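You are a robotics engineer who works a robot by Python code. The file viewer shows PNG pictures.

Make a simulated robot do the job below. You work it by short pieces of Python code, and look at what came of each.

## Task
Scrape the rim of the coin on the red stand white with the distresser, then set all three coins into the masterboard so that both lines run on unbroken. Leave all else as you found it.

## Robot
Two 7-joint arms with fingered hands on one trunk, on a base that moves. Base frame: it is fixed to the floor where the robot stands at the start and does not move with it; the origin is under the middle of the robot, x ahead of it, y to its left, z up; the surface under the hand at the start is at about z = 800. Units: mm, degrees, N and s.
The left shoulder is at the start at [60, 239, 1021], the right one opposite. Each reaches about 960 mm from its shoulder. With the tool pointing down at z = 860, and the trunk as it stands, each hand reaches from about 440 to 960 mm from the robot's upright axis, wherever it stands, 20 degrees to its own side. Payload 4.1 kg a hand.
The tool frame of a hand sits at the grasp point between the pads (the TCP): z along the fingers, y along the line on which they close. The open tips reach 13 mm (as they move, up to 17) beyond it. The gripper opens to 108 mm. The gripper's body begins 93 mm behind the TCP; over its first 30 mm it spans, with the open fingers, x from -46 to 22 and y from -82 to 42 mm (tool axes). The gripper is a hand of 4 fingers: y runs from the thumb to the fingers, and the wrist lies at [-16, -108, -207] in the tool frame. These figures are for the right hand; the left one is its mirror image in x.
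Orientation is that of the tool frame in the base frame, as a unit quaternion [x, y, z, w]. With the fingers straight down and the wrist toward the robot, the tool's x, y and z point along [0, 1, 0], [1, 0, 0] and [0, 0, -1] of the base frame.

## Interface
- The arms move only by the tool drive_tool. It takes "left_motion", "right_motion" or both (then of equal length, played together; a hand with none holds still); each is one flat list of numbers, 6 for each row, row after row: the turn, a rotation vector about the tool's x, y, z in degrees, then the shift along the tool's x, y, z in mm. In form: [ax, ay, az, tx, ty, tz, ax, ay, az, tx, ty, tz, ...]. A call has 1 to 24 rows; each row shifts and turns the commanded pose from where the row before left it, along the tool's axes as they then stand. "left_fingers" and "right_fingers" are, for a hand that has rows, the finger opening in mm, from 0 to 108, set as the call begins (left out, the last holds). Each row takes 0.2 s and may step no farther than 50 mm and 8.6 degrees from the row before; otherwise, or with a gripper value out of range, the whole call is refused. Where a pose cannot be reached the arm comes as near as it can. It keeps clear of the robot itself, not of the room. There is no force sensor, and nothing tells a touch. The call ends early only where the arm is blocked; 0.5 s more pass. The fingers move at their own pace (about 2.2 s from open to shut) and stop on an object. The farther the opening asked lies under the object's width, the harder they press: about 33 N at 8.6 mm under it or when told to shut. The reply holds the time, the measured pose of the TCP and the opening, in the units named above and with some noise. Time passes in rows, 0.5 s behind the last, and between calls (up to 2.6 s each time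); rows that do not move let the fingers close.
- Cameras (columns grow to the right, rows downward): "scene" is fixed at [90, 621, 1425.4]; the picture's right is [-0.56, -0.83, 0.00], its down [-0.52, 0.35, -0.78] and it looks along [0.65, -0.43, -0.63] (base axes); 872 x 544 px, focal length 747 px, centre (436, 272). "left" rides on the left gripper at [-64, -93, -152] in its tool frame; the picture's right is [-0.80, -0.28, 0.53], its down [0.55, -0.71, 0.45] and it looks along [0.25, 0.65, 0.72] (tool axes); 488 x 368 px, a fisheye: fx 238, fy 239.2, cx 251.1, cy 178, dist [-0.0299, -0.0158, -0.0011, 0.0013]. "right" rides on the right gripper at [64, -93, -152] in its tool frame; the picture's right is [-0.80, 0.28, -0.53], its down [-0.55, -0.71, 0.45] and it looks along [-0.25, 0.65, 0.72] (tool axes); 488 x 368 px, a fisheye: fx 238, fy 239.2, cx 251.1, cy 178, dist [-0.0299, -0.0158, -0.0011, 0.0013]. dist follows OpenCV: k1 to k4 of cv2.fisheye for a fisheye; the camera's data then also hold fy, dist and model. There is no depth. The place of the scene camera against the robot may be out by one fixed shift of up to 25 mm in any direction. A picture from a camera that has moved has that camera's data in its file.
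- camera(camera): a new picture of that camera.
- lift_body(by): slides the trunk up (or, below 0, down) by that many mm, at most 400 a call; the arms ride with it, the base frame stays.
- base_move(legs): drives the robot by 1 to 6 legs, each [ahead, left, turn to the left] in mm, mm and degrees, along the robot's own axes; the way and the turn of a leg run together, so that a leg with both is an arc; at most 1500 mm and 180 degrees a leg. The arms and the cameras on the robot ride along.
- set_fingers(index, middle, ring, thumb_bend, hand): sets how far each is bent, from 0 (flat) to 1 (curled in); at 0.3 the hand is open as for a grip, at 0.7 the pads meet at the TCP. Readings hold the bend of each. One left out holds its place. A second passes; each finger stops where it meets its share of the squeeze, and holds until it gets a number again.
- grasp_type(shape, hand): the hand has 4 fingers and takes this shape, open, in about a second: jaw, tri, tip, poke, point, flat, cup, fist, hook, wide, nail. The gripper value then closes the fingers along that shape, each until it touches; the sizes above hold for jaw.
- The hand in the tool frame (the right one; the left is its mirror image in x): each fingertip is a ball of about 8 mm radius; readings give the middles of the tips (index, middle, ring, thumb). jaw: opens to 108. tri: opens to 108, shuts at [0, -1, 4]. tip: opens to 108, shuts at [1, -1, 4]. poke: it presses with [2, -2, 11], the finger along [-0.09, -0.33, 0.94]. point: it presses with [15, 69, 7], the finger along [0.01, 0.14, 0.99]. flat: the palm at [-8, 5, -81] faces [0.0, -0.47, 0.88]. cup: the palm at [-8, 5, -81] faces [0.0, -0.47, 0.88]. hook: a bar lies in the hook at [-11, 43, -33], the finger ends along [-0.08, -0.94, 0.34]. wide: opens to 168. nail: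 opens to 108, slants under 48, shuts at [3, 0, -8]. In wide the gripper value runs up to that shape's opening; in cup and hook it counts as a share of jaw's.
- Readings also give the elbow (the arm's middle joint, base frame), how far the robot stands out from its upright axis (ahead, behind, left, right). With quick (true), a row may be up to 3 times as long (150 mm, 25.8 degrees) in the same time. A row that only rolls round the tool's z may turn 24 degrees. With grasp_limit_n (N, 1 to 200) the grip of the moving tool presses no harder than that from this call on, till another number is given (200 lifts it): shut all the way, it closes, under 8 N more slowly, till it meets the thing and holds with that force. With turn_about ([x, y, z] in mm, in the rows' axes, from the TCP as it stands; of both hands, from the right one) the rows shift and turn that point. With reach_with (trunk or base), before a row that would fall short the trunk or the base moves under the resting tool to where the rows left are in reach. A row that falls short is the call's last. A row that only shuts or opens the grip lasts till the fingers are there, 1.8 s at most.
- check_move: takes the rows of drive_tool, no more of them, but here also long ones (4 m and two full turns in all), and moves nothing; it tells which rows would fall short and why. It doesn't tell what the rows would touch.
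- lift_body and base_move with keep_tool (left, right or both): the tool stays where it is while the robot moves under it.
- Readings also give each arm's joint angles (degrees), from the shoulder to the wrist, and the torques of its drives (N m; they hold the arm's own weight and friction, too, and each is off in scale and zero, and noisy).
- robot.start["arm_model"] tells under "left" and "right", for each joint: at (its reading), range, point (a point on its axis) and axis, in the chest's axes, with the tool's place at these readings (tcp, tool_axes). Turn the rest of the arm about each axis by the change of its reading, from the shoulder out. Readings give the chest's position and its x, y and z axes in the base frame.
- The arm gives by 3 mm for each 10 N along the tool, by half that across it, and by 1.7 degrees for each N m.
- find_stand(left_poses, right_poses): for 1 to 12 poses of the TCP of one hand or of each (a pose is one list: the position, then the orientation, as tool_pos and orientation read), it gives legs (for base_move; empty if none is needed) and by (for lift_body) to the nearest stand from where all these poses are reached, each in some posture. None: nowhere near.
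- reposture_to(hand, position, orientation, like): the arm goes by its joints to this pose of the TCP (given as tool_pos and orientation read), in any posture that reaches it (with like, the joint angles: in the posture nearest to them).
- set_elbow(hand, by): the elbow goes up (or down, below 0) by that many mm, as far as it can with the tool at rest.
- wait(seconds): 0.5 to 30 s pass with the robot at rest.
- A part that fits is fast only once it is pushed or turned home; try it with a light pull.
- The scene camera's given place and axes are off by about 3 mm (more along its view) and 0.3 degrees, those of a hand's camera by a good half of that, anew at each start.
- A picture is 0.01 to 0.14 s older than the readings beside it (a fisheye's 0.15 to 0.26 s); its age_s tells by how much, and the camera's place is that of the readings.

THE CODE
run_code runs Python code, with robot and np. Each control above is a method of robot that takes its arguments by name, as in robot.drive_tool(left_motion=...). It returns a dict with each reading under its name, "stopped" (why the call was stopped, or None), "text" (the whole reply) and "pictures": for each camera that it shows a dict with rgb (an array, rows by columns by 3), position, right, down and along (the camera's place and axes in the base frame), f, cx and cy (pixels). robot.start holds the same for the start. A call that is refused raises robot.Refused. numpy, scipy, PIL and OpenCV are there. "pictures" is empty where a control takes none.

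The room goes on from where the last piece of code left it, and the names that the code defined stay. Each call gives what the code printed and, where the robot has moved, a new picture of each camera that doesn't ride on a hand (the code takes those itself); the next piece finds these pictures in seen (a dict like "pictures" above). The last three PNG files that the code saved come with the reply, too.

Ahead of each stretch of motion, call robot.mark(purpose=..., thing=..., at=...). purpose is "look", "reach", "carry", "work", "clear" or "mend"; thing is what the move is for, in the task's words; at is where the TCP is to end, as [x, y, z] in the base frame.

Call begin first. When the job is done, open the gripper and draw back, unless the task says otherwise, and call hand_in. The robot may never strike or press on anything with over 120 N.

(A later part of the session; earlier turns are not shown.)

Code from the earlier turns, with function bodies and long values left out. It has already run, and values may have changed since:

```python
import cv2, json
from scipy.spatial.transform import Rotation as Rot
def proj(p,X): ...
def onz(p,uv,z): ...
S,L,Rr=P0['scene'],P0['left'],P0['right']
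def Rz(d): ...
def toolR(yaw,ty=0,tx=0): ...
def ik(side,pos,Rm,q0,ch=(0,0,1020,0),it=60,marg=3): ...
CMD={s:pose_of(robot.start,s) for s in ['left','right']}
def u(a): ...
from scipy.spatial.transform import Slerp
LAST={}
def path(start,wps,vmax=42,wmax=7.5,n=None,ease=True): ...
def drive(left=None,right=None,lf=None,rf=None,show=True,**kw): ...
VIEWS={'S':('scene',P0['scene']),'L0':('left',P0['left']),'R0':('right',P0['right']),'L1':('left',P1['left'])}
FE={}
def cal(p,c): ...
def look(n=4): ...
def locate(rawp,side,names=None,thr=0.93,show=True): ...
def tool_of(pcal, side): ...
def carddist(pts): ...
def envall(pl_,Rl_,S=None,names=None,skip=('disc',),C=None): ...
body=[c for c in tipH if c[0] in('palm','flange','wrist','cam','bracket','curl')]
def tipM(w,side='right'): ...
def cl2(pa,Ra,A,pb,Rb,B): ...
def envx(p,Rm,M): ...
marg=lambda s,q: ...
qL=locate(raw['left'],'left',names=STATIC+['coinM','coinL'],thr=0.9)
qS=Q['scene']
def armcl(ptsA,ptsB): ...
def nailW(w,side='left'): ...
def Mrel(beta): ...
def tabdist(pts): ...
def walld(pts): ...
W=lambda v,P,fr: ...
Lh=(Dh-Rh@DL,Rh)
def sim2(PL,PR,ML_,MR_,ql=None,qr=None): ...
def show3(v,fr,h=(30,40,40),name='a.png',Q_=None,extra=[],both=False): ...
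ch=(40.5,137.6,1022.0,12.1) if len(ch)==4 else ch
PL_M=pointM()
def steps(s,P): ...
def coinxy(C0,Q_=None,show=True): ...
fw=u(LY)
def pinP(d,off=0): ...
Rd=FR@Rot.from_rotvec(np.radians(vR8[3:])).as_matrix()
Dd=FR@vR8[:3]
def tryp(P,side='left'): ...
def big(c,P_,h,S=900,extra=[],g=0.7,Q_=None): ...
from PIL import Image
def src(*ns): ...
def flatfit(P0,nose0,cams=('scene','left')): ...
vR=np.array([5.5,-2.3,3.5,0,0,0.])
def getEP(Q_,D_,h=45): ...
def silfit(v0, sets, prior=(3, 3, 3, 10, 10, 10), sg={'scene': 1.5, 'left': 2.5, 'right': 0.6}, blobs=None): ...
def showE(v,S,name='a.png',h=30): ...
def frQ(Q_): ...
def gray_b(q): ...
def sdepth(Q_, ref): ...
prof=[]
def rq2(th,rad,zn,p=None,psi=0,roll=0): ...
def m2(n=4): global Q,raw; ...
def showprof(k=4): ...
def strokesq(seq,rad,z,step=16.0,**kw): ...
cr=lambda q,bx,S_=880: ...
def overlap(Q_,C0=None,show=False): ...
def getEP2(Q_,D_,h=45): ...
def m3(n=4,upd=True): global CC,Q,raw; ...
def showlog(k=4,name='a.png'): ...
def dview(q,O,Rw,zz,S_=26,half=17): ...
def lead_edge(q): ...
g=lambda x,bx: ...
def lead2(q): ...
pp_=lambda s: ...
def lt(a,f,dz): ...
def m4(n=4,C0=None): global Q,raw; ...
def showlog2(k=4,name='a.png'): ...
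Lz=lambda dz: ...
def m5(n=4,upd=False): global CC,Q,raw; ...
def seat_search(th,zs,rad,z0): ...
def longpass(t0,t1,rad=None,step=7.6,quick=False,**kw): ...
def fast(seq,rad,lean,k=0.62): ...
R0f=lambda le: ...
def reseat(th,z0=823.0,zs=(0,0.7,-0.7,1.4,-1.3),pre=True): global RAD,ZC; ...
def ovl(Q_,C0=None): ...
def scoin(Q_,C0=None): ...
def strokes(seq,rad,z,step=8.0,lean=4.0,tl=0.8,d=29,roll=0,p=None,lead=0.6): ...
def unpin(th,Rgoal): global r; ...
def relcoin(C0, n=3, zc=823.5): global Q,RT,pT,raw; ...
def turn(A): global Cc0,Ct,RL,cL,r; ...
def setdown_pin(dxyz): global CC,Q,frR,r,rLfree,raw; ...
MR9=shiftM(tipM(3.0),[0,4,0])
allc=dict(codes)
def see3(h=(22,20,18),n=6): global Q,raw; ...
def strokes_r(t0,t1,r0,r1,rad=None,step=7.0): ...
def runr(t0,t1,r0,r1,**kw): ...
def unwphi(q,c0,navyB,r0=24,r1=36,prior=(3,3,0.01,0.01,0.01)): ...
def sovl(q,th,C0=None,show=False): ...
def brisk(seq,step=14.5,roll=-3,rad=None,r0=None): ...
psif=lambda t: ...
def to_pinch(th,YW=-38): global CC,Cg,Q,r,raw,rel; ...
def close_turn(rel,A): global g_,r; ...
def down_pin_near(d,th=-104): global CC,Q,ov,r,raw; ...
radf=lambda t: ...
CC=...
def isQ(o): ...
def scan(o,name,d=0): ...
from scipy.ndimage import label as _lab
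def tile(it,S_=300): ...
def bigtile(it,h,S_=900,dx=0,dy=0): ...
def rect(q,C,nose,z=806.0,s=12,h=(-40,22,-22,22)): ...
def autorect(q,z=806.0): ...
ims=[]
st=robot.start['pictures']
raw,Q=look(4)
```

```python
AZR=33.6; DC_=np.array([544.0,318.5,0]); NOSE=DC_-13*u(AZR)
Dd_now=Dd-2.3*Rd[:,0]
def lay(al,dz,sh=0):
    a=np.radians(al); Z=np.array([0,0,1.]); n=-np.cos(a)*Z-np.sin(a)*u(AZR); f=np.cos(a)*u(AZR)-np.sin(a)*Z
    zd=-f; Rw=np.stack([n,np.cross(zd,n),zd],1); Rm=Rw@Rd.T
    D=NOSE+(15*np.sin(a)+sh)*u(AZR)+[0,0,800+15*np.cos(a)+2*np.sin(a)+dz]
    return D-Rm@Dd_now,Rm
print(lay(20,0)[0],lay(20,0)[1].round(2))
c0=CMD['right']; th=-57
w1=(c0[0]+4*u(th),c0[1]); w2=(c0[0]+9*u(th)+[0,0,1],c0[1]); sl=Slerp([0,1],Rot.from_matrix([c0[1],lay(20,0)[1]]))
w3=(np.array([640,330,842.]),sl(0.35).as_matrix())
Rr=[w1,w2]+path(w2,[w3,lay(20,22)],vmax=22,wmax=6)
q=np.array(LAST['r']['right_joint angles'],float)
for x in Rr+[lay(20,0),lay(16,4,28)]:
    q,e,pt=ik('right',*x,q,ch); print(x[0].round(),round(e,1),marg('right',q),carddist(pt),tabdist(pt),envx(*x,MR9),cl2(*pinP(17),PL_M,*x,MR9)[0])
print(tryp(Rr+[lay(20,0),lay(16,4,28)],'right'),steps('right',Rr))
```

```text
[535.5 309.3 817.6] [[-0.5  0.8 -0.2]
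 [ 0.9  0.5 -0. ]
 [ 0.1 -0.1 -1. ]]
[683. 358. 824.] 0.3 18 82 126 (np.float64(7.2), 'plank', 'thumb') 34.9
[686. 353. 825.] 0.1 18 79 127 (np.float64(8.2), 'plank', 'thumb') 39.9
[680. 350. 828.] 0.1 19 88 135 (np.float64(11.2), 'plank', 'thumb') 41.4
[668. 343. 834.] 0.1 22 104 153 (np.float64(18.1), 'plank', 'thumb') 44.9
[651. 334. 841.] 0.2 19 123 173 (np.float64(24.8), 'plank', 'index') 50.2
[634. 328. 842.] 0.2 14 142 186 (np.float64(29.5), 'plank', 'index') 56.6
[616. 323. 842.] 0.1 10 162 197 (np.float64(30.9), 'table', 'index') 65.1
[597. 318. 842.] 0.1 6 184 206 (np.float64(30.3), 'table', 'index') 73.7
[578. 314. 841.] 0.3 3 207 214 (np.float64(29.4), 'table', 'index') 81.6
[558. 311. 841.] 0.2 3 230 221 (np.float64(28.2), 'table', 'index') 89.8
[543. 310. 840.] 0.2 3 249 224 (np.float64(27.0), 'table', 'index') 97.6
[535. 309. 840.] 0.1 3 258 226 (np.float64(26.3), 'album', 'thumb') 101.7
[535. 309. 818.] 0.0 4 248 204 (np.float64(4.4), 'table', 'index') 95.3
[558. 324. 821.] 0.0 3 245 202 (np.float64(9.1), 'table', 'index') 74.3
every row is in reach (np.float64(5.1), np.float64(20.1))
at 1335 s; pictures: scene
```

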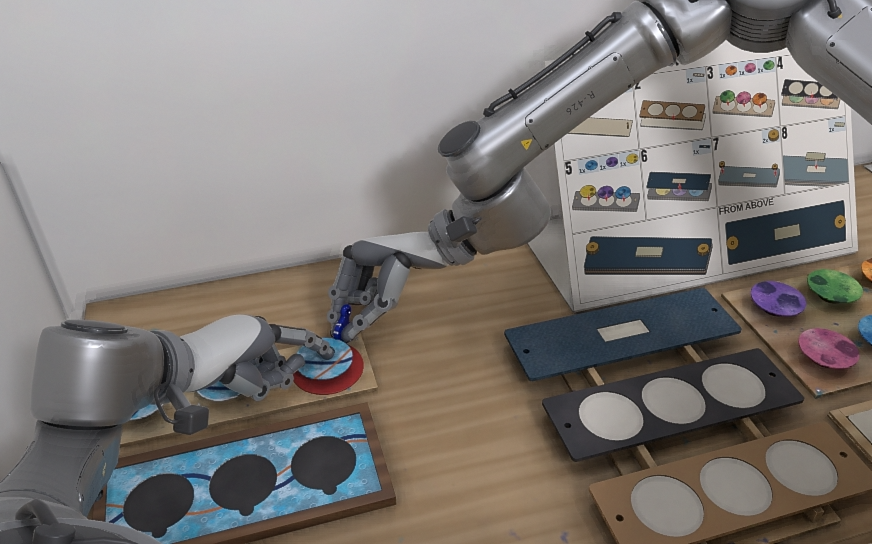

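```python
Ll=[pinP(29,-1.5*fw+2*u(th)),pinP(29,-1.5*fw)]+[pinP(d,0.5*fw*min(1,i/3)-1.5*fw*max(0,1-i/3)) for i,d in enumerate(np.linspace(29,17,len(Rr)-2))]
robot.mark(purpose='carry',thing='distresser, back to its place',at=lay(20,0)[0].round().tolist())
r=drive(Ll,Rr,show=False)
raw,Q=look(8); frR=frQ(Q); v0=vR.copy(); 
print('TCP',frR[0],'cmd',CMD['right'][0],r['right_tool_pos'],r['right_fingertips'],r['right_joint angles'])
D_=W(vR,np.zeros((1,3)),frR)[0]; S12=(frR,dict(Q),getEP(Q,D_)); v=silfit(vR+[-1,2,0,0,0,0],[S12],prior=(3,3,2,6,6,8)); showE(v,S12); print(W(v,np.array([[0,0,0.],[15,0,0],[-24.7,0,0]]),frR))
```

```text
TCP [529.6 313.  840.1] cmd [535.5 309.3 839.6] [529.2, 311.6, 839.9] [[1.1, 10.6, 3.7], [-8.8, -1.8, -63.0], [-26.7, -5.4, -71.6], [1.7, -2.4, 1.1]] [113.8, 36.4, -100.7, 103.7, -95.9, 51.4, -101.4]
[  1.4  -1.1  -5.   -1.1 -11.4   5.6  -1.4  -1.9  -0.1   0.1] sd [2.4 0.9 1.5 2.  1.4 1. ] rms 0.71 [((0, 'scene'), 30), ((0, 'right'), 19)]
[[533.  316.5 838. ]
 [528.9 313.6 823.9]
 [539.7 321.3 861.3]]
at 1338 s; pictures: scene, a.png
```

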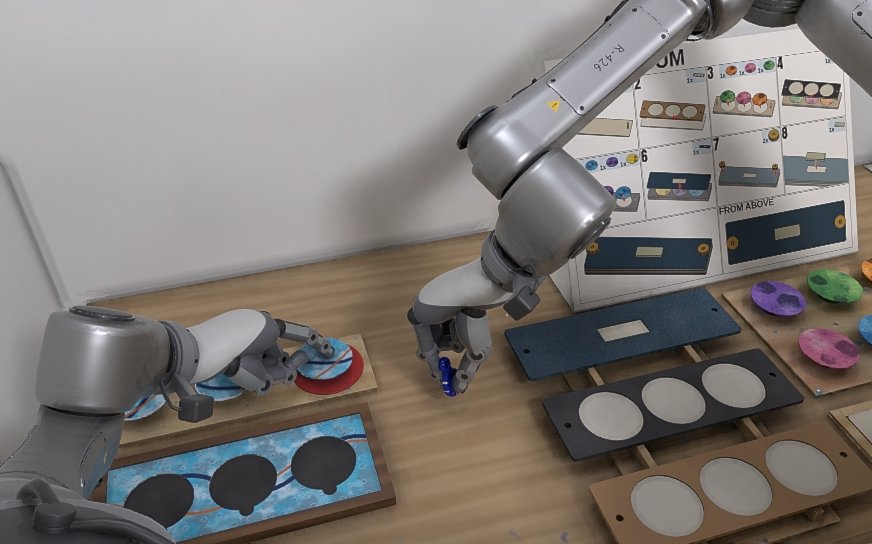

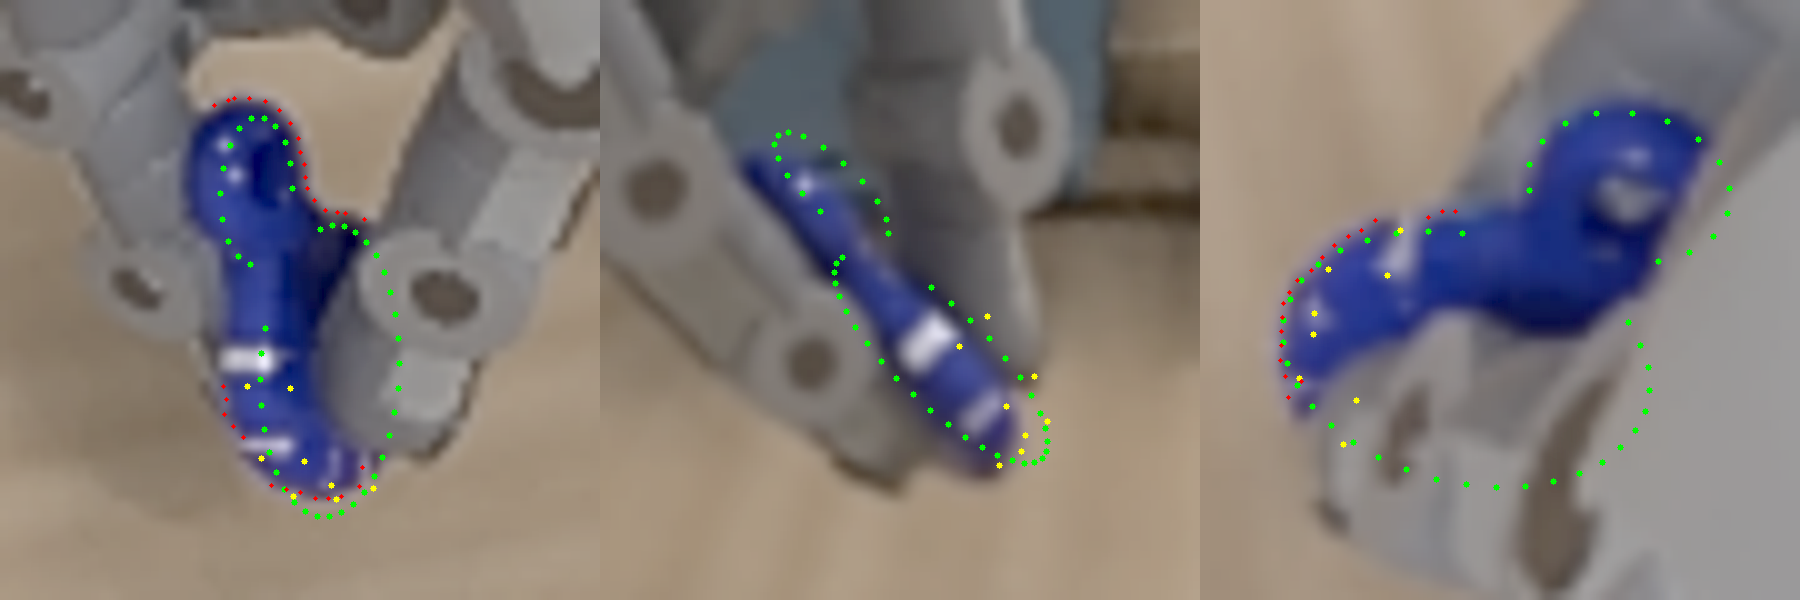

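```python
P=[lay(20,dz) for dz in (16,9,3.5,0.5,-1.3)]
r=drive(right=P,grasp_limit_n=6,show=False); raw,Q=look(2); print(frQ(Q)[0],r['right_fingertips'])
N0=W(v,np.array([[0,0,0.]]),frQ(Q))[0]; a=np.hstack([big(c,N0,h,450)[0] for c,h in (('scene',40),('left',35),('right',50))])
robot.mark(purpose='clear',thing='distresser, laid flat',at=lay(16,4.5,28)[0].round().tolist())
P=[lay(al,dz,sh) for al,dz,sh in ((20,-0.8,1),(20,0.3,5),(19,1.2,10),(18,2.0,15),(17,2.8,20),(16,3.4,24),(16,3.8,27),(16,4.0,28))]
r=drive(right=P,rf=72,show=False); raw,Q=look(3); print(frQ(Q)[0],r['right_fingertips'])
b=np.hstack([big(c,N0+12*u(AZR)-[0,0,10],h,450)[0] for c,h in (('scene',50),('left',50),('right',70))]); Image.fromarray(np.vstack([a,b])).save('a.png')
```

```text
[531.5 314.1 816.8] [[1.4, 6.7, 4.3], [-8.8, -1.8, -63.0], [-26.7, -5.4, -71.6], [0.6, -10.8, 3.2]]
[551.5 326.9 822.2] [[-0.2, 42.8, 4.4], [-9.4, -4.0, -50.4], [-27.6, -8.1, -59.9], [-5.0, -43.4, 2.5]]
at 1343 s; pictures: scene, a.png
```

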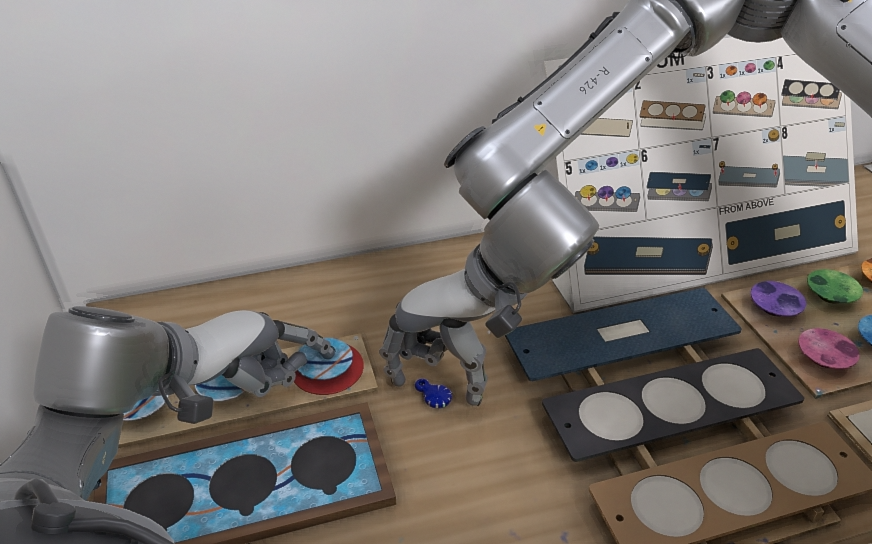

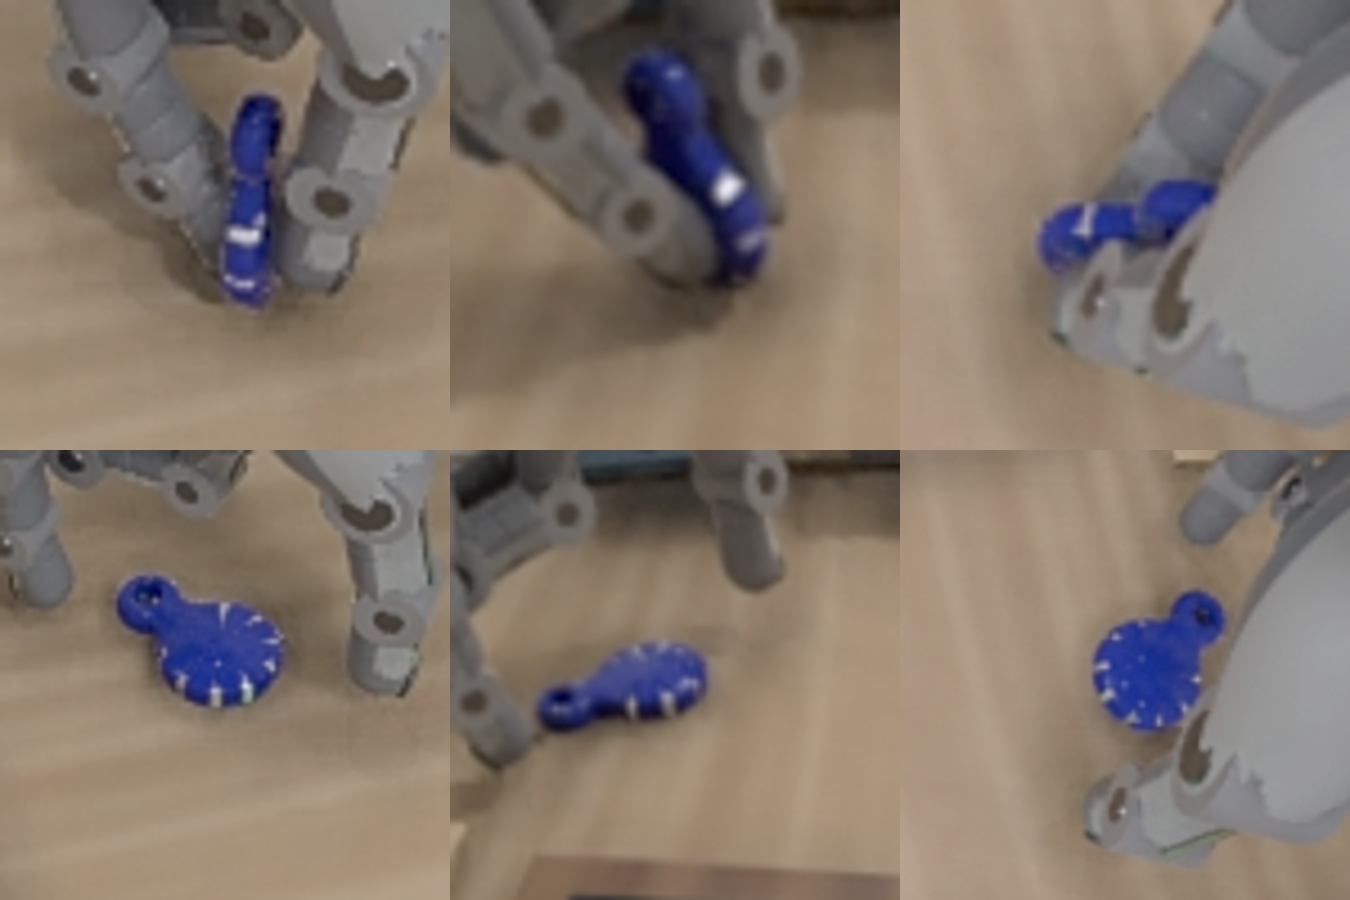

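```python
raw,Q=look(16)
ims=[autorect(q) for q in (cal(S,'scene'),Q['scene'],robot.start['pictures']['right'],Q['right'],qS,VIEWS['L2'][1])]
Image.fromarray(np.vstack([np.hstack(ims[i*2:i*2+2]) for i in range(3)])).save('a.png')
print(flatfit([545,322],200,cams=('scene','right')))
```

```text
[553.4 329.7] -147
[559.1 323. ] -168
[554.2 331.9] -147
[555.9 323.1] -167
[564. 341.] 74
[552.5 328.6] -148
rms 0.66
(array([551. , 322.2, 803.4]), np.float64(192.729623863699))
at 1343 s; pictures: a.png
```

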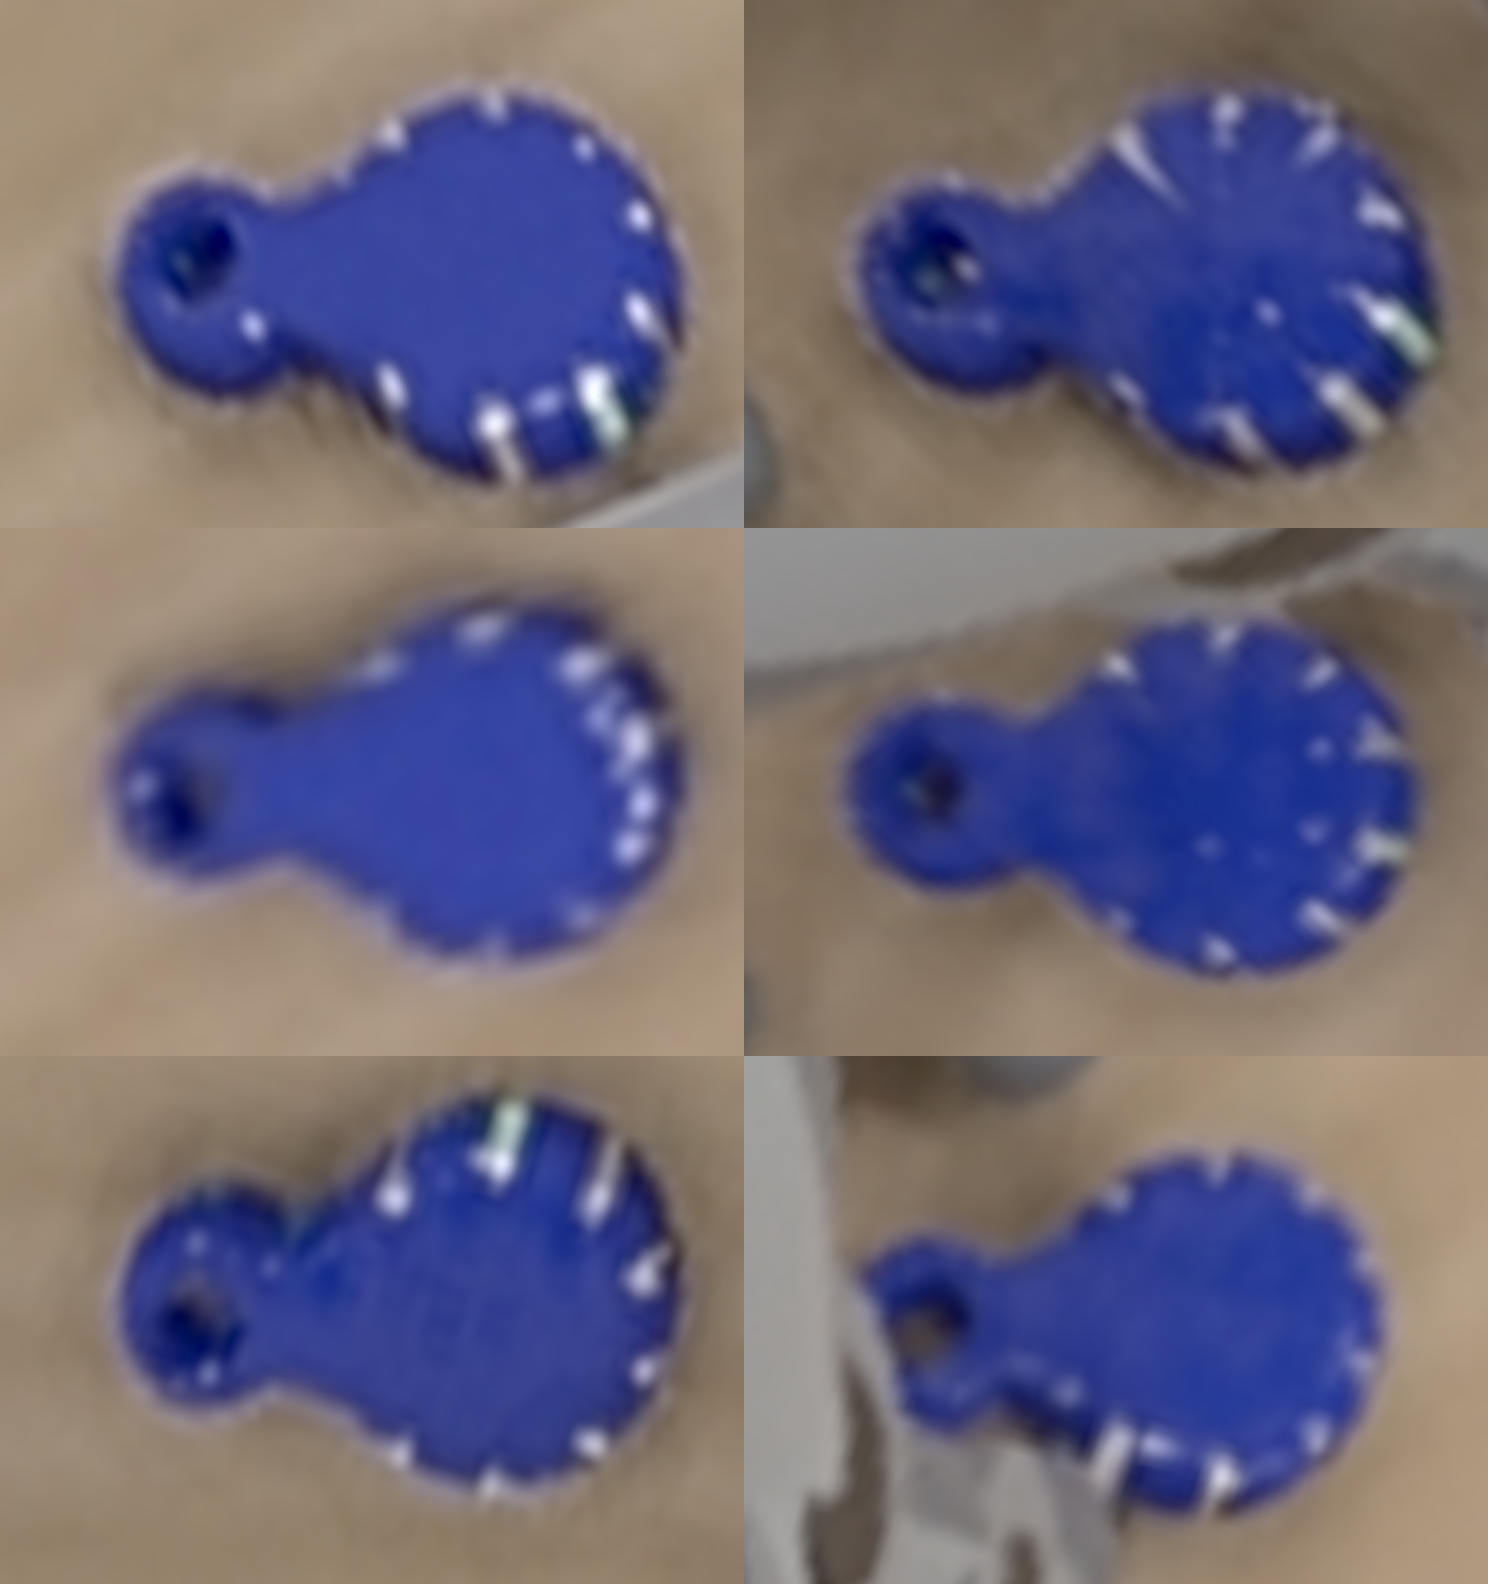

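```python
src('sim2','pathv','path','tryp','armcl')
DC=np.array([551.0,322.2,803.4]); nose=192.7
r=LAST['r']; ql0=np.array(r['left_joint angles'],float); qr0=np.array(r['right_joint angles'],float); print(ql0,qr0,r['chest'] if 'chest' in r else [k for k in r if 'chest' in k])
q=ql0.copy()
for yaw in (-40,-10,20,50,70,80,90,100):
    q,e,pt=ik('left',np.r_[DC[:2],799+(yaw<60)*60],toolR(yaw),q,ch); print(yaw,round(e,1),marg('left',q),q.round(),pt[3].round(),tabdist(pt))
def Mrel2():
    z=np.array([1.,0,0]); y=np.array([0,0,-1.]); return np.stack([np.cross(y,z),y,z],1)
DL=np.array([-1.2,0.5,-7.5]); DR=np.array([2.3,0.0,4.5])
def hop2(L_,back): Rr=L_[1]@Mrel2(); return L_[0]+L_[1]@DL-Rr@(DR+[0,0,back]),Rr
for nm,L_ in (('Lh',Lh),('y15t55',(np.array([590,350,885.]),toolR(15,55,0))),('y15t-55',(np.array([590,350,885.]),toolR(15,-55,0))),('y30t-60',(np.array([580,350,885.]),toolR(30,-60,0))),('y15t-70',(np.array([590,350,885.]),toolR(15,-70,0)))):
    ql,el,pl_=ik('left',*L_,ql0,ch); qr,er,pr_=ik('right',*hop2(L_,0),qr0,ch)
    print(nm,L_[1][:,2].round(2),round(el),marg('left',ql),walld(pl_),tabdist(pl_),'| R',round(er),marg('right',qr),qr.round(),carddist(pr_),tabdist(pr_),cl2(*L_,nailW(28),*hop2(L_,0),tipM(20)),round(armcl(pl_,pr_)))
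```

```text
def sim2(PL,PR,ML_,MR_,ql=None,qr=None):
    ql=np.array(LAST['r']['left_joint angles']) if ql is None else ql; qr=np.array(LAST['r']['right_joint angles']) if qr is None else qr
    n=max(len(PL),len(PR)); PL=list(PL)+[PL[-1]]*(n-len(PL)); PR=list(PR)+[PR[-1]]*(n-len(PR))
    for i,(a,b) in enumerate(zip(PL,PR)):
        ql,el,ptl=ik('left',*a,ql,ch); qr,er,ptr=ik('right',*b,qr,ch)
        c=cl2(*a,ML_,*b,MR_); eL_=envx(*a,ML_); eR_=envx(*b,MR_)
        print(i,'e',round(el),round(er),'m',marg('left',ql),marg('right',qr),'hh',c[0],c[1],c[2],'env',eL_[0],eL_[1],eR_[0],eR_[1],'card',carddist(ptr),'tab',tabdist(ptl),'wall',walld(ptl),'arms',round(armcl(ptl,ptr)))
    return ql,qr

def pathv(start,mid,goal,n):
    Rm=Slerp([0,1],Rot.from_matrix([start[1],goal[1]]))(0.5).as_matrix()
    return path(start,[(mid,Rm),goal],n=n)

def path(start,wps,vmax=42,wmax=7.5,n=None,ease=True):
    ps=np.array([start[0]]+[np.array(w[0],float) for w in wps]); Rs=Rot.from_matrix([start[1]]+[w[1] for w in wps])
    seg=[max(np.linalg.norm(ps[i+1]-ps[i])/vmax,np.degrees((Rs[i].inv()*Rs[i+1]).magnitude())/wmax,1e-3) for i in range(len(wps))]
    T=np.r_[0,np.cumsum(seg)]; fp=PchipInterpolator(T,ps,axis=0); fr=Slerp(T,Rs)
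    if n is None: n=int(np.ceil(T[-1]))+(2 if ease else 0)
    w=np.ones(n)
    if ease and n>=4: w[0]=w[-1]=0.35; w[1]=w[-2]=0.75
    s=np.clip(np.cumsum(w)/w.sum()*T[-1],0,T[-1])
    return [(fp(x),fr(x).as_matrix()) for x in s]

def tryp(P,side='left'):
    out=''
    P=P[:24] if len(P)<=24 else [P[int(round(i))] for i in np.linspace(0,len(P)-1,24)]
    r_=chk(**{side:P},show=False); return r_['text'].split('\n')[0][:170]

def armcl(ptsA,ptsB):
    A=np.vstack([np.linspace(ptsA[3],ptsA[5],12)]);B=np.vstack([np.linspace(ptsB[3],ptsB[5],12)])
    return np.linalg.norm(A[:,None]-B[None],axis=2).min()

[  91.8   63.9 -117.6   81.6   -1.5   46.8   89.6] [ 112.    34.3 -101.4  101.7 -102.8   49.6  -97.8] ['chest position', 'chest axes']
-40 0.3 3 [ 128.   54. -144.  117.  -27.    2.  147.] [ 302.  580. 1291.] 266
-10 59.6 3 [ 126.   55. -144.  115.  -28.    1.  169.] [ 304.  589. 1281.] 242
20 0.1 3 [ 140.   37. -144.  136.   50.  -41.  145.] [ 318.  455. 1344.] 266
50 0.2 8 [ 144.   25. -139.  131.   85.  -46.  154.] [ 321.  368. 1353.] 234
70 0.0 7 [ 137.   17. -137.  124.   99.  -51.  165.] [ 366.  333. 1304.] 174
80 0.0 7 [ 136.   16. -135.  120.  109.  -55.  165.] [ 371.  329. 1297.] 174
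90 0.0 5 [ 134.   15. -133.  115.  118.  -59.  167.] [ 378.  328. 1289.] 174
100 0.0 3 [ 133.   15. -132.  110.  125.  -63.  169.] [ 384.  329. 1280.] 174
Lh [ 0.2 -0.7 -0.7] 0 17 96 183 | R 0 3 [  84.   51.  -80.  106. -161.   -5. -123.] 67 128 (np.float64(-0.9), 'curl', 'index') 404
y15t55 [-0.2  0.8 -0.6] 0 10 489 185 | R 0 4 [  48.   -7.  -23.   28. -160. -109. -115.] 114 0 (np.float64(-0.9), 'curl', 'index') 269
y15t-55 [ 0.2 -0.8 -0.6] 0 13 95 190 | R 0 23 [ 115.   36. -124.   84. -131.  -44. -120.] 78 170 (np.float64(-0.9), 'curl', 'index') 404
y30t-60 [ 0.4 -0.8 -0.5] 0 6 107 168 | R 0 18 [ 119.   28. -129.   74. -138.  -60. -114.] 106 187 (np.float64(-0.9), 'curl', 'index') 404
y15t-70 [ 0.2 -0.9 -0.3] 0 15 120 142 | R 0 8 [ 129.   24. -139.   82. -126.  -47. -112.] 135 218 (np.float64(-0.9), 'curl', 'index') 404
at 1343 s; pictures: none, as the robot has not moved
```

```python
print(body); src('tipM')
def Mrel2(beta=0,gam=0):
    z=np.array([np.cos(np.radians(beta)),np.sin(np.radians(beta)),0]); y=np.array([0,0,-1.]); M=np.stack([np.cross(y,z),y,z],1); return M@Rot.from_euler('x',gam,degrees=True).as_matrix()
def hop2(L_,back,beta=0,gam=0): Rr=L_[1]@Mrel2(beta,gam); return L_[0]+L_[1]@DL-Rr@(DR+[0,0,back]),Rr
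L_=(np.array([585,350,885.]),toolR(25,-58,0))
Rs=L_[1]@Mrel(0); print('standard',cl2(*L_,nailW(28),L_[0]+L_[1]@DL-Rs@DR,Rs,tipM(20)))
for beta in (-20,-10,0,10,20):
    print(beta,[(gam,w,)+cl2(*L_,nailW(28),*hop2(L_,0,beta,gam),tipM(w)) for gam in (0,-12) for w in (15,20)])
```

```text
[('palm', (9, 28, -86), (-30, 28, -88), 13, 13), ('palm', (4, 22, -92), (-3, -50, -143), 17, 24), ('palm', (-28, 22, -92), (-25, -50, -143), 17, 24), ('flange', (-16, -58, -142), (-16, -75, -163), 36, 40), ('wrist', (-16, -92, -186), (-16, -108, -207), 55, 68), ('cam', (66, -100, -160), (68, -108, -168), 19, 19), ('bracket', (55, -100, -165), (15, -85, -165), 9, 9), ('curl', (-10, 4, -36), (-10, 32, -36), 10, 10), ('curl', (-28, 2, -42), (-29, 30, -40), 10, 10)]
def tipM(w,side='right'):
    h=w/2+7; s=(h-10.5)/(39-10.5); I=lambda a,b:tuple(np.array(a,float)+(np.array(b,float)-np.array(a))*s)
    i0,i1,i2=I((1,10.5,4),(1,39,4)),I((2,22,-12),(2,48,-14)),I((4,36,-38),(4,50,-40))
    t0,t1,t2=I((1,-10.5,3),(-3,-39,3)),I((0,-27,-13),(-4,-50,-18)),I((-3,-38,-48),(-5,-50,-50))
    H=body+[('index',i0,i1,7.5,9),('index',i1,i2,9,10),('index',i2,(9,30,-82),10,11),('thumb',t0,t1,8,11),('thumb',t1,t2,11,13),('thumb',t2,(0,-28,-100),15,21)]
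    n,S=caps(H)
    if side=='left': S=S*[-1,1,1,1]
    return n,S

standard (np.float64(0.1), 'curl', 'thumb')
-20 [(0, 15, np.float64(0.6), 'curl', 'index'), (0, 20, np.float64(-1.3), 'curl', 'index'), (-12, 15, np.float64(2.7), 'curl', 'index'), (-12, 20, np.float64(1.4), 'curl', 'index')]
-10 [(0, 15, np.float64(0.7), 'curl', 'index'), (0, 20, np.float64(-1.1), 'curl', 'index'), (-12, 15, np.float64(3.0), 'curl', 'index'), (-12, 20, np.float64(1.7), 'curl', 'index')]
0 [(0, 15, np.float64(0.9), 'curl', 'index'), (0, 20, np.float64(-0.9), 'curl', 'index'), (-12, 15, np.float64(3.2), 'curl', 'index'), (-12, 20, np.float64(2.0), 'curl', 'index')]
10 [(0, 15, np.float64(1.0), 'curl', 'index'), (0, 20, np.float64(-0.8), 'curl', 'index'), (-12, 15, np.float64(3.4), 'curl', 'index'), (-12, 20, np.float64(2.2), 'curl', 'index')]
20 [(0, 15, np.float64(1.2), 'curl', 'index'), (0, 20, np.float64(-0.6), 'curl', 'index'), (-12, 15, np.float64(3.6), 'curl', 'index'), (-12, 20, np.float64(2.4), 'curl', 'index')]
at 1343 s; pictures: none, as the robot has not moved
```

```python
LH2=(np.array([585,350,885.]),toolR(25,-58,0)); RH2=hop2(LH2,0,0,-6); print(RH2[0],RH2[1].round(2))
c0=CMD['right']; sl=Slerp([0,1],Rot.from_matrix([c0[1],RH2[1]]))
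RW=(np.array([560,70,930.]),sl(0.6).as_matrix())
Rr=[(c0[0]+[0,0,8],c0[1]),(c0[0]+[0,-3,26],c0[1])]+path((c0[0]+[0,-3,26],c0[1]),[(np.array([555,250,900.]),sl(0.15).as_matrix()),RW],vmax=38)
yawP=92; RP=toolR(yawP); gP=np.array([DC[0],DC[1],0])-RP@np.array([-1.2,0.9,0])+[0,0,799.0]
A1=(gP+[-0.8,0.3,26],RP); l0=pinP(-24,4*fw)
PL_=path(l0,[(np.array([590,420,880.]),toolR(-35,-4,-4)),(np.array([555,350,870.]),toolR(40)),A1],vmax=30,wmax=8.0)
print(len(Rr),steps('right',Rr),len(PL_),steps(l0,PL_))
_=sim2([pinP(17)]*1,Rr[::2]+[Rr[-1]],PL_M,tipM(60))
_=sim2(PL_[::3]+[PL_[-1],(gP,RP)],[RW],tipM(60,'left'),tipM(20),qr=_[1])
print(tryp(Rr,'right')); print(tryp([l0]+PL_+[(gP,RP)]))
```

```text
[586.3 353.9 893.5] [[-0.9 -0.3 -0.3]
 [-0.4  0.7  0.6]
 [ 0.   0.6 -0.8]]
12 (np.float64(7.1), np.float64(35.3)) 22 (np.float64(7.7), np.float64(23.2))
0 e 0 0 m 28 43 hh 65.3 index index env -8.3 coinR 15.4 table card 192 tab 164 wall 88 arms 389
1 e 0 0 m 28 40 hh 83.7 index index env -8.3 coinR 24.7 album card 200 tab 164 wall 88 arms 410
2 e 0 0 m 28 32 hh 140.1 index index env -8.3 coinR 51.8 album card 198 tab 164 wall 88 arms 488
3 e 0 0 m 28 27 hh 198.0 index index env -8.3 coinR 65.4 album card 169 tab 164 wall 88 arms 576
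4 e 0 10 m 28 3 hh 256.7 index index env -8.3 coinR 72.7 album card 52 tab 164 wall 88 arms 654
5 e 0 81 m 28 3 hh 309.2 index index env -8.3 coinR 73.4 album card 38 tab 164 wall 88 arms 731
6 e 0 94 m 28 3 hh 319.8 index index env -8.3 coinR 63.7 back card 40 tab 164 wall 88 arms 744
0 e 0 94 m 26 3 hh 332.9 index index env 15.1 frame 63.7 back card 40 tab 212 wall 95 arms 725
1 e 0 94 m 11 3 hh 295.7 index index env 46.5 coinR 63.7 back card 40 tab 258 wall 137 arms 644
2 e 22 94 m 3 3 hh 277.1 palm index env 48.1 coinR 63.7 back card 40 tab 262 wall 172 arms 598
3 e 84 94 m 3 3 hh 214.1 cam index env 49.5 coinR 63.7 back card 40 tab 236 wall 168 arms 599
4 e 0 94 m 3 3 hh 153.2 cam index env 50.5 frame 63.7 back card 40 tab 279 wall 324 arms 437
5 e 0 94 m 9 3 hh 107.8 cam index env 43.4 frame 63.7 back card 40 tab 239 wall 392 arms 381
6 e 0 94 m 12 3 hh 87.2 wrist index env 21.3 album 63.7 back card 40 tab 218 wall 428 arms 342
7 e 0 94 m 7 3 hh 58.3 wrist index env 6.0 album 63.7 back card 40 tab 200 wall 437 arms 330
8 e 0 94 m 7 3 hh 58.3 wrist index env 6.0 album 63.7 back card 40 tab 200 wall 437 arms 330
9 e 0 94 m 4 3 hh 50.2 wrist index env -12.5 table 63.7 back card 40 tab 174 wall 439 arms 335
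right hand would fall short: row 9, 10, 11, 12 (row 9: joint 7 at its end (1 is at the shoulder); short by 7.0 mm and 1.0 degrees; another posture of the arm reaches the 
left hand would fall short: row 8, 9, 10, 11, 12, 13, 14, 15, 16, 17, 18, 19, 20, 21, 22, 23 (row 8: joint 3, 7 at its end (1 is at the shoulder); short by 8.0 mm and 6.0
at 1343 s; pictures: scene
```

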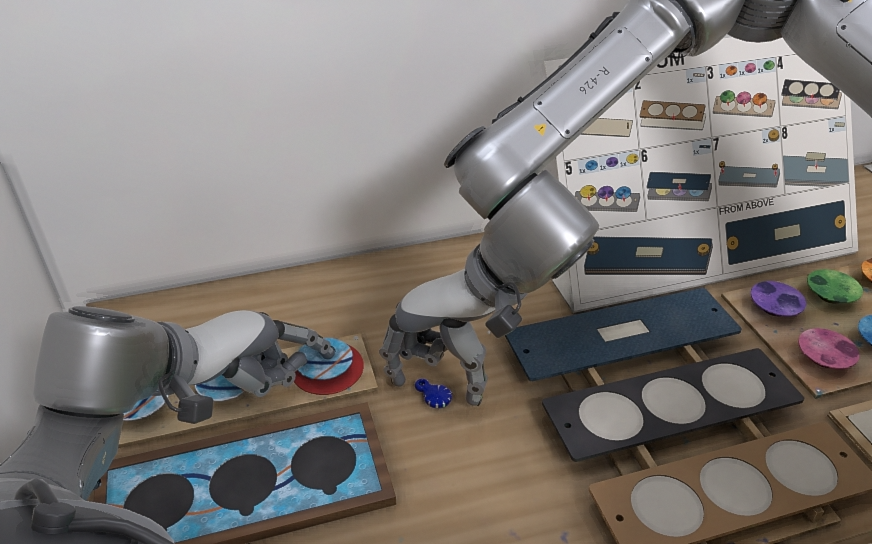

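```python
def tr(P,side='left'):
    t=tryp(P,side); return 'OK' if 'every' in t else t[25:140]
for yawP in (72,80):
    RP=toolR(yawP); gP=np.array([DC[0],DC[1],0])-RP@np.array([-1.2,0.9,0])+[0,0,799.0]; A1=(gP+[-0.8,0.3,26],RP)
    for mid in ([(np.array([600,370,850.]),toolR(-45,-4,-4)),(np.array([570,340,845.]),toolR(0))],[(np.array([620,400,860.]),toolR(-30,-20,0)),(np.array([590,350,860.]),toolR(20,-20,0))],[(np.array([620,400,860.]),toolR(-30,-10,15)),(np.array([600,350,860.]),toolR(20,-10,15))],[(np.array([640,400,860.]),toolR(-30)),(np.array([630,350,860.]),toolR(20))]):
        PL_=path(l0,mid+[A1],vmax=30,wmax=8.0); print(yawP,len(PL_),tr([l0]+PL_+[(gP,RP)]))
for p_,Rm in ((np.array([520,90,930.]),toolR(30,0,-10)),(np.array([500,100,900.]),toolR(40,0,-20)),(np.array([560,110,900.]),toolR(40,0,-25))):
    RW=(p_,Rm); Rr=[(c0[0]+[0,0,8],c0[1]),(c0[0]+[0,-3,26],c0[1])]+path((c0[0]+[0,-3,26],c0[1]),[((c0[0]+p_)/2+[0,15,25],Rm),RW],vmax=38)
    Rb=path(RW,[hop2(LH2,60,0,-6),RH2],vmax=40,wmax=8)
    print(p_,Rm[:,2].round(2),tr(Rr+Rb,'right'),cl2(gP,RP,nailW(40),*RW,tipM(20)),carddist(ik('right',*RW,qr0,ch)[2]))
```

```text
72 21 t: row 11, 12, 13, 14, 15, 16, 17, 18, 19, 20, 21 (row 11: the arm would meet the other arm; short by 4.0 mm and 6.
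72 20 t: row 13, 14, 15, 16, 17, 18, 19, 20, 21, 22 (row 13: the arm would meet the other arm; short by 4.0 mm and 4.0 de
72 20 t: row 10, 11, 12, 13, 14, 15, 16, 17, 18, 19, 20, 21 (row 10: joint 3, 7 at its end (1 is at the shoulder); short 
72 20 t: row 10, 11, 12, 13, 14, 15, 16, 17, 18, 19, 20, 21 (row 10: joint 6, 7 at its end (1 is at the shoulder); short 
80 22 t: row 11, 12, 13, 14, 15, 16, 17, 18, 19, 20, 21, 22 (row 11: the arm would meet the other arm; short by 4.0 mm an
80 21 t: row 13, 14, 15, 16, 17, 18, 19, 20, 21, 22, 23 (row 13: the arm would meet the other arm; short by 3.0 mm and 3.
80 21 t: row 10, 11, 12, 13, 14, 15, 16, 17, 18, 19, 20, 21 (row 10: joint 3, 7 at its end (1 is at the shoulder); short 
80 21 t: row 10, 11, 12, 13, 14, 15, 16, 17, 18, 19, 20, 21, 22 (row 10: joint 6, 7 at its end (1 is at the shoulder); sh
[520.  90. 930.] [ 0.1  0.1 -1. ] OK (np.float64(34.2), 'wrist', 'palm') 263
[500. 100. 900.] [ 0.3  0.2 -0.9] rt: row 9, 10, 11, 16, 17, 18, 19, 20, 21, 22, 23, 24 (row 9: joint 4 at its end (1 is at the shoulder); short by 2 (np.float64(33.7), 'wrist', 'index') 45
[560. 110. 900.] [ 0.3  0.3 -0.9] OK (np.float64(32.5), 'wrist', 'palm') 138
at 1343 s; pictures: scene
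```

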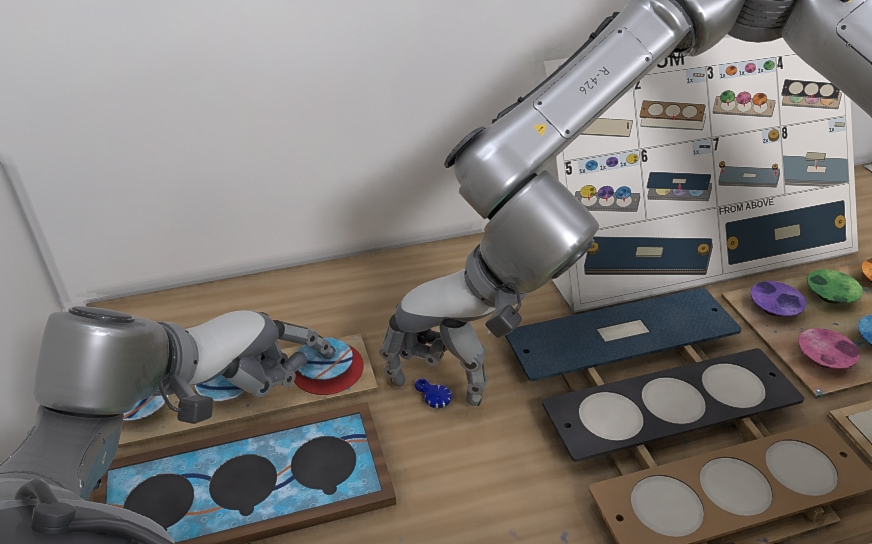

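```python
p_=np.array([525,75,930.]); RW=(p_,toolR(28,0,-10)); Rr=[(c0[0]+[0,0,8],c0[1]),(c0[0]+[0,-3,28],c0[1])]+path((c0[0]+[0,-3,28],c0[1]),[((c0[0]+p_)/2+[0,25,30],RW[1]),RW],vmax=38)
Rb=path(RW,[hop2(LH2,60,0,-6),RH2],vmax=40,wmax=8); print(tr(Rr+Rb,'right'),[envx(*x,tipM(72))[0] for x in Rr],steps('right',Rr))
assert tr(Rr+Rb,'right')=='OK'
robot.mark(purpose='clear',thing='distresser, and the finger off the coin',at=RW[0].round().tolist())
r=drive(right=Rr,show=False)
r=drive(left=[pinP(d,1.0*fw) for d in (17,16.5,16,15,14,13,12,11,10)],grasp_limit_n=1,show=False)
r=drive(left=[pinP(d,(1.0+min(3.0,0.4*(i+1)))*fw) for i,d in enumerate([9,8,7,6,5,4,3,2,1,0,-1,-3,-7,-14,-24])],show=False)
raw,Q=look(6); CC=coinxy(CC); DC,nose=flatfit(DC,nose,('scene',)); print(DC,nose,r['right_joint angles'])
l0=CMD['left']
for yawP in (76,82):
    RP=toolR(yawP); gP=np.array([DC[0],DC[1],0])-RP@np.array([-1.2,0.9,0])+[0,0,799.0]; A1=(gP+[-0.8,0.3,26],RP)
    for mid in ([(np.array([600,370,855.]),toolR(-45,-4,-4)),(np.array([570,340,850.]),toolR(0))],[(np.array([620,400,860.]),toolR(-30,-20,0)),(np.array([585,350,860.]),toolR(20,-20,0))]):
        PL_=path(l0,mid+[A1],vmax=30,wmax=8.0); print(yawP,len(PL_),tr(PL_+[(gP,RP)]),envx(*A1,nailW(40)),envall(gP,RP,nailW(40)[1],nailW(40)[0],skip=('table',),C=CC),tr(PL_+path(A1,[LH2],wmax=12)))
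```

```text
OK [np.float64(15.0), np.float64(24.7), np.float64(21.9), np.float64(30.5), np.float64(46.1), np.float64(55.6), np.float64(64.4), np.float64(71.9), np.float64(77.3), np.float64(79.3), np.float64(79.6)] (np.float64(5.0), np.float64(37.3))
scene [656.4 399.8] {'navy': [-127.6, -31.9, 66.6], 'orange': [-101.8, 139.6]}
left [657.9 400.2] {'navy': [-127.3, -30.7, 50.4], 'orange': [-102.0, 51.5, 139.8]}
right [655.8 400.2] {'navy': [-128.3, 68.4], 'orange': [-105.2, 141.9]}
rms 0.58
[553.  322.1 803.4] 193.08441063163036 [127.5, 79.9, -108.1, 140.2, -112.6, 53.4, -97.8]
76 21 OK (np.float64(9.1), 'album', 'thumb') (np.float64(-0.3), 'table', 'index') OK
76 20 OK (np.float64(9.1), 'album', 'thumb') (np.float64(-0.3), 'table', 'index') OK
82 22 OK (np.float64(9.4), 'album', 'thumb') (np.float64(-0.3), 'table', 'index') t: row 20, 21, 22, 23, 24 (row 20: joint 3, 7 at its end (1 is at the shoulder); short by 19.0 mm and 21.0 degrees;
82 21 OK (np.float64(9.4), 'album', 'thumb') (np.float64(-0.3), 'table', 'index') OK
at 1351 s; pictures: scene
```

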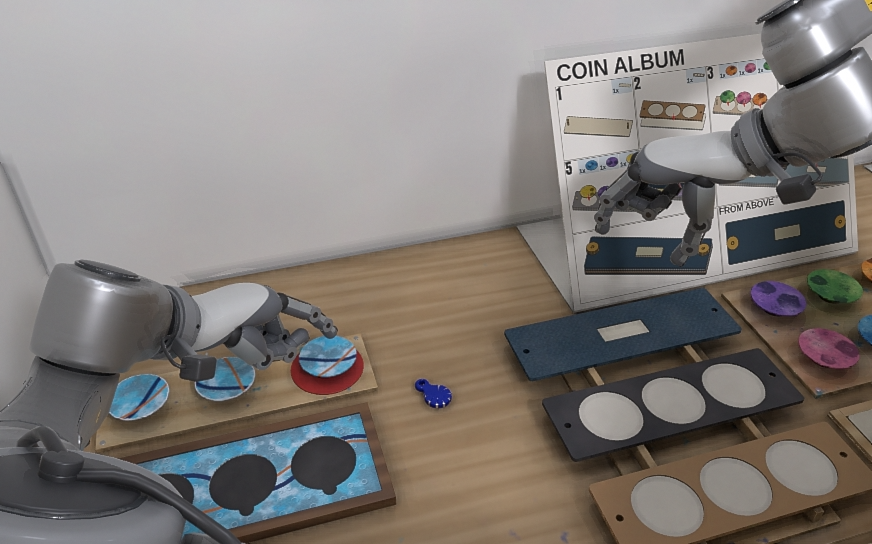

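```python
DC=np.array([552.3,322.2,803.4]); yawP=80; RP=toolR(yawP); gP=np.array([DC[0],DC[1],0])-RP@np.array([-1.2,0.9,0])+[0,0,799.0]; A1=(gP+[-0.8,0.3,26],RP)
PL_=path(l0,[(np.array([620,400,866.]),toolR(-30,-20,0)),(np.array([585,352,868.]),toolR(20,-20,0)),A1],vmax=30,wmax=8.0)
print(len(PL_),steps('left',PL_),tr(PL_+[(gP,RP)]),[envx(*x,PL_M)[0] for x in PL_[:8]],[envx(*x,nailW(108 if i<3 else 60))[0] for i,x in enumerate(PL_[7:])])
_=sim2(PL_[7::4]+[(gP,RP)],[CMD['right']],nailW(40),tipM(72))
assert tr(PL_+[(gP,RP)])=='OK'
robot.mark(purpose='mend',thing='distresser, which lies upside down',at=gP.round(1).tolist())
r=drive(left=PL_[:8],show=False)
r=robot.grasp_type(shape='nail',hand='left'); LAST['r']=r
r=drive(left=PL_[8:],lf=40)
raw,Q=look(3); Q['left']=locate(raw['left'],'left')
pT,RT=tool_of(Q['left'],'left'); eLp=pT-CMD['left'][0]; print(pT,eLp)
DC2,nose2=flatfit(DC,nose,('left',)); print(DC2,nose2,'disc in left frame',RT.T@(DC2-pT))
Qc_={'left':cal(raw['left'],'left')}; Qk=Q['left']; Q['left']=Qc_['left']; pT2,RT2=tool_of(Q['left'],'left'); D3,_=flatfit(DC,nose,('left',)); print('by readings cam',RT2.T@(D3-pT2),pT2); Q['left']=Qk
tp=np.array([pT+RT@np.array(r['left_fingertips'][i]) for i in (0,3)])
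BX=show3(np.zeros(6),(DC2,Rz(nose2)),extra=[(tp,(255,255,0))])
```

```text
21 (np.float64(7.6), np.float64(18.0)) OK [np.float64(25.9), np.float64(30.8), np.float64(36.2), np.float64(40.6), np.float64(42.9), np.float64(43.9), np.float64(44.7), np.float64(44.7)] [np.float64(44.8), np.float64(45.0), np.float64(45.2), np.float64(47.2), np.float64(48.5), np.float64(48.9), np.float64(48.7), np.float64(47.8), np.float64(42.3), np.float64(33.2), np.float64(23.9), np.float64(14.4), np.float64(7.1), np.float64(3.7)]
0 e 0 0 m 4 4 hh 265.9 cam palm env 44.8 coinR 79.6 album card 259 tab 241 wall 178 arms 499
1 e 0 0 m 5 4 hh 190.9 cam palm env 52.4 coinR 79.6 album card 259 tab 258 wall 216 arms 405
2 e 0 0 m 7 4 hh 112.7 cam palm env 47.1 album 79.6 album card 259 tab 261 wall 340 arms 307
3 e 0 0 m 9 4 hh 55.4 wrist palm env 12.1 album 79.6 album card 259 tab 203 wall 424 arms 262
4 e 0 0 m 6 4 hh 49.0 wrist index env -0.3 table 79.6 album card 259 tab 174 wall 429 arms 267
t 1358.1 stopped None chest [39.6, 134.5, 1017.7]
left [551.5 316.9 825.3] err [ 1.3 -4.9  0.3] rot [-0.2 -0.2 -0.2] w 39.5 tips [[-1.7, 27.0, -7.7], [10.5, -3.4, -51.3], [26.6, -7.4, -59.1], [1.2, -28.0, -9.0]] bend [0.62, 0.93, 0.95, 0.3] 
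   q [125.5, 29.6, -118.0, 121.3, 101.0, -76.7, 168.3] tau [20.26, 8.95, 7.23, -3.75, -0.66, -0.85, 0.01]
left n 5 rms 0.29 corr [ 0.7  1.9 -1.6 -0.1 -0.2  0.1]
[551.2 314.9 824.8] [ 1.  -7.  -0.2]
rms 0.64
[552.1 322.6 803.4] 191.9877643320675 disc in left frame [ 0.5  7.9 21.3]
rms 0.65
by readings cam [ 0.4  7.7 21. ] [552.5 317.3 824.5]
at 1358 s; pictures: scene, a.png
```

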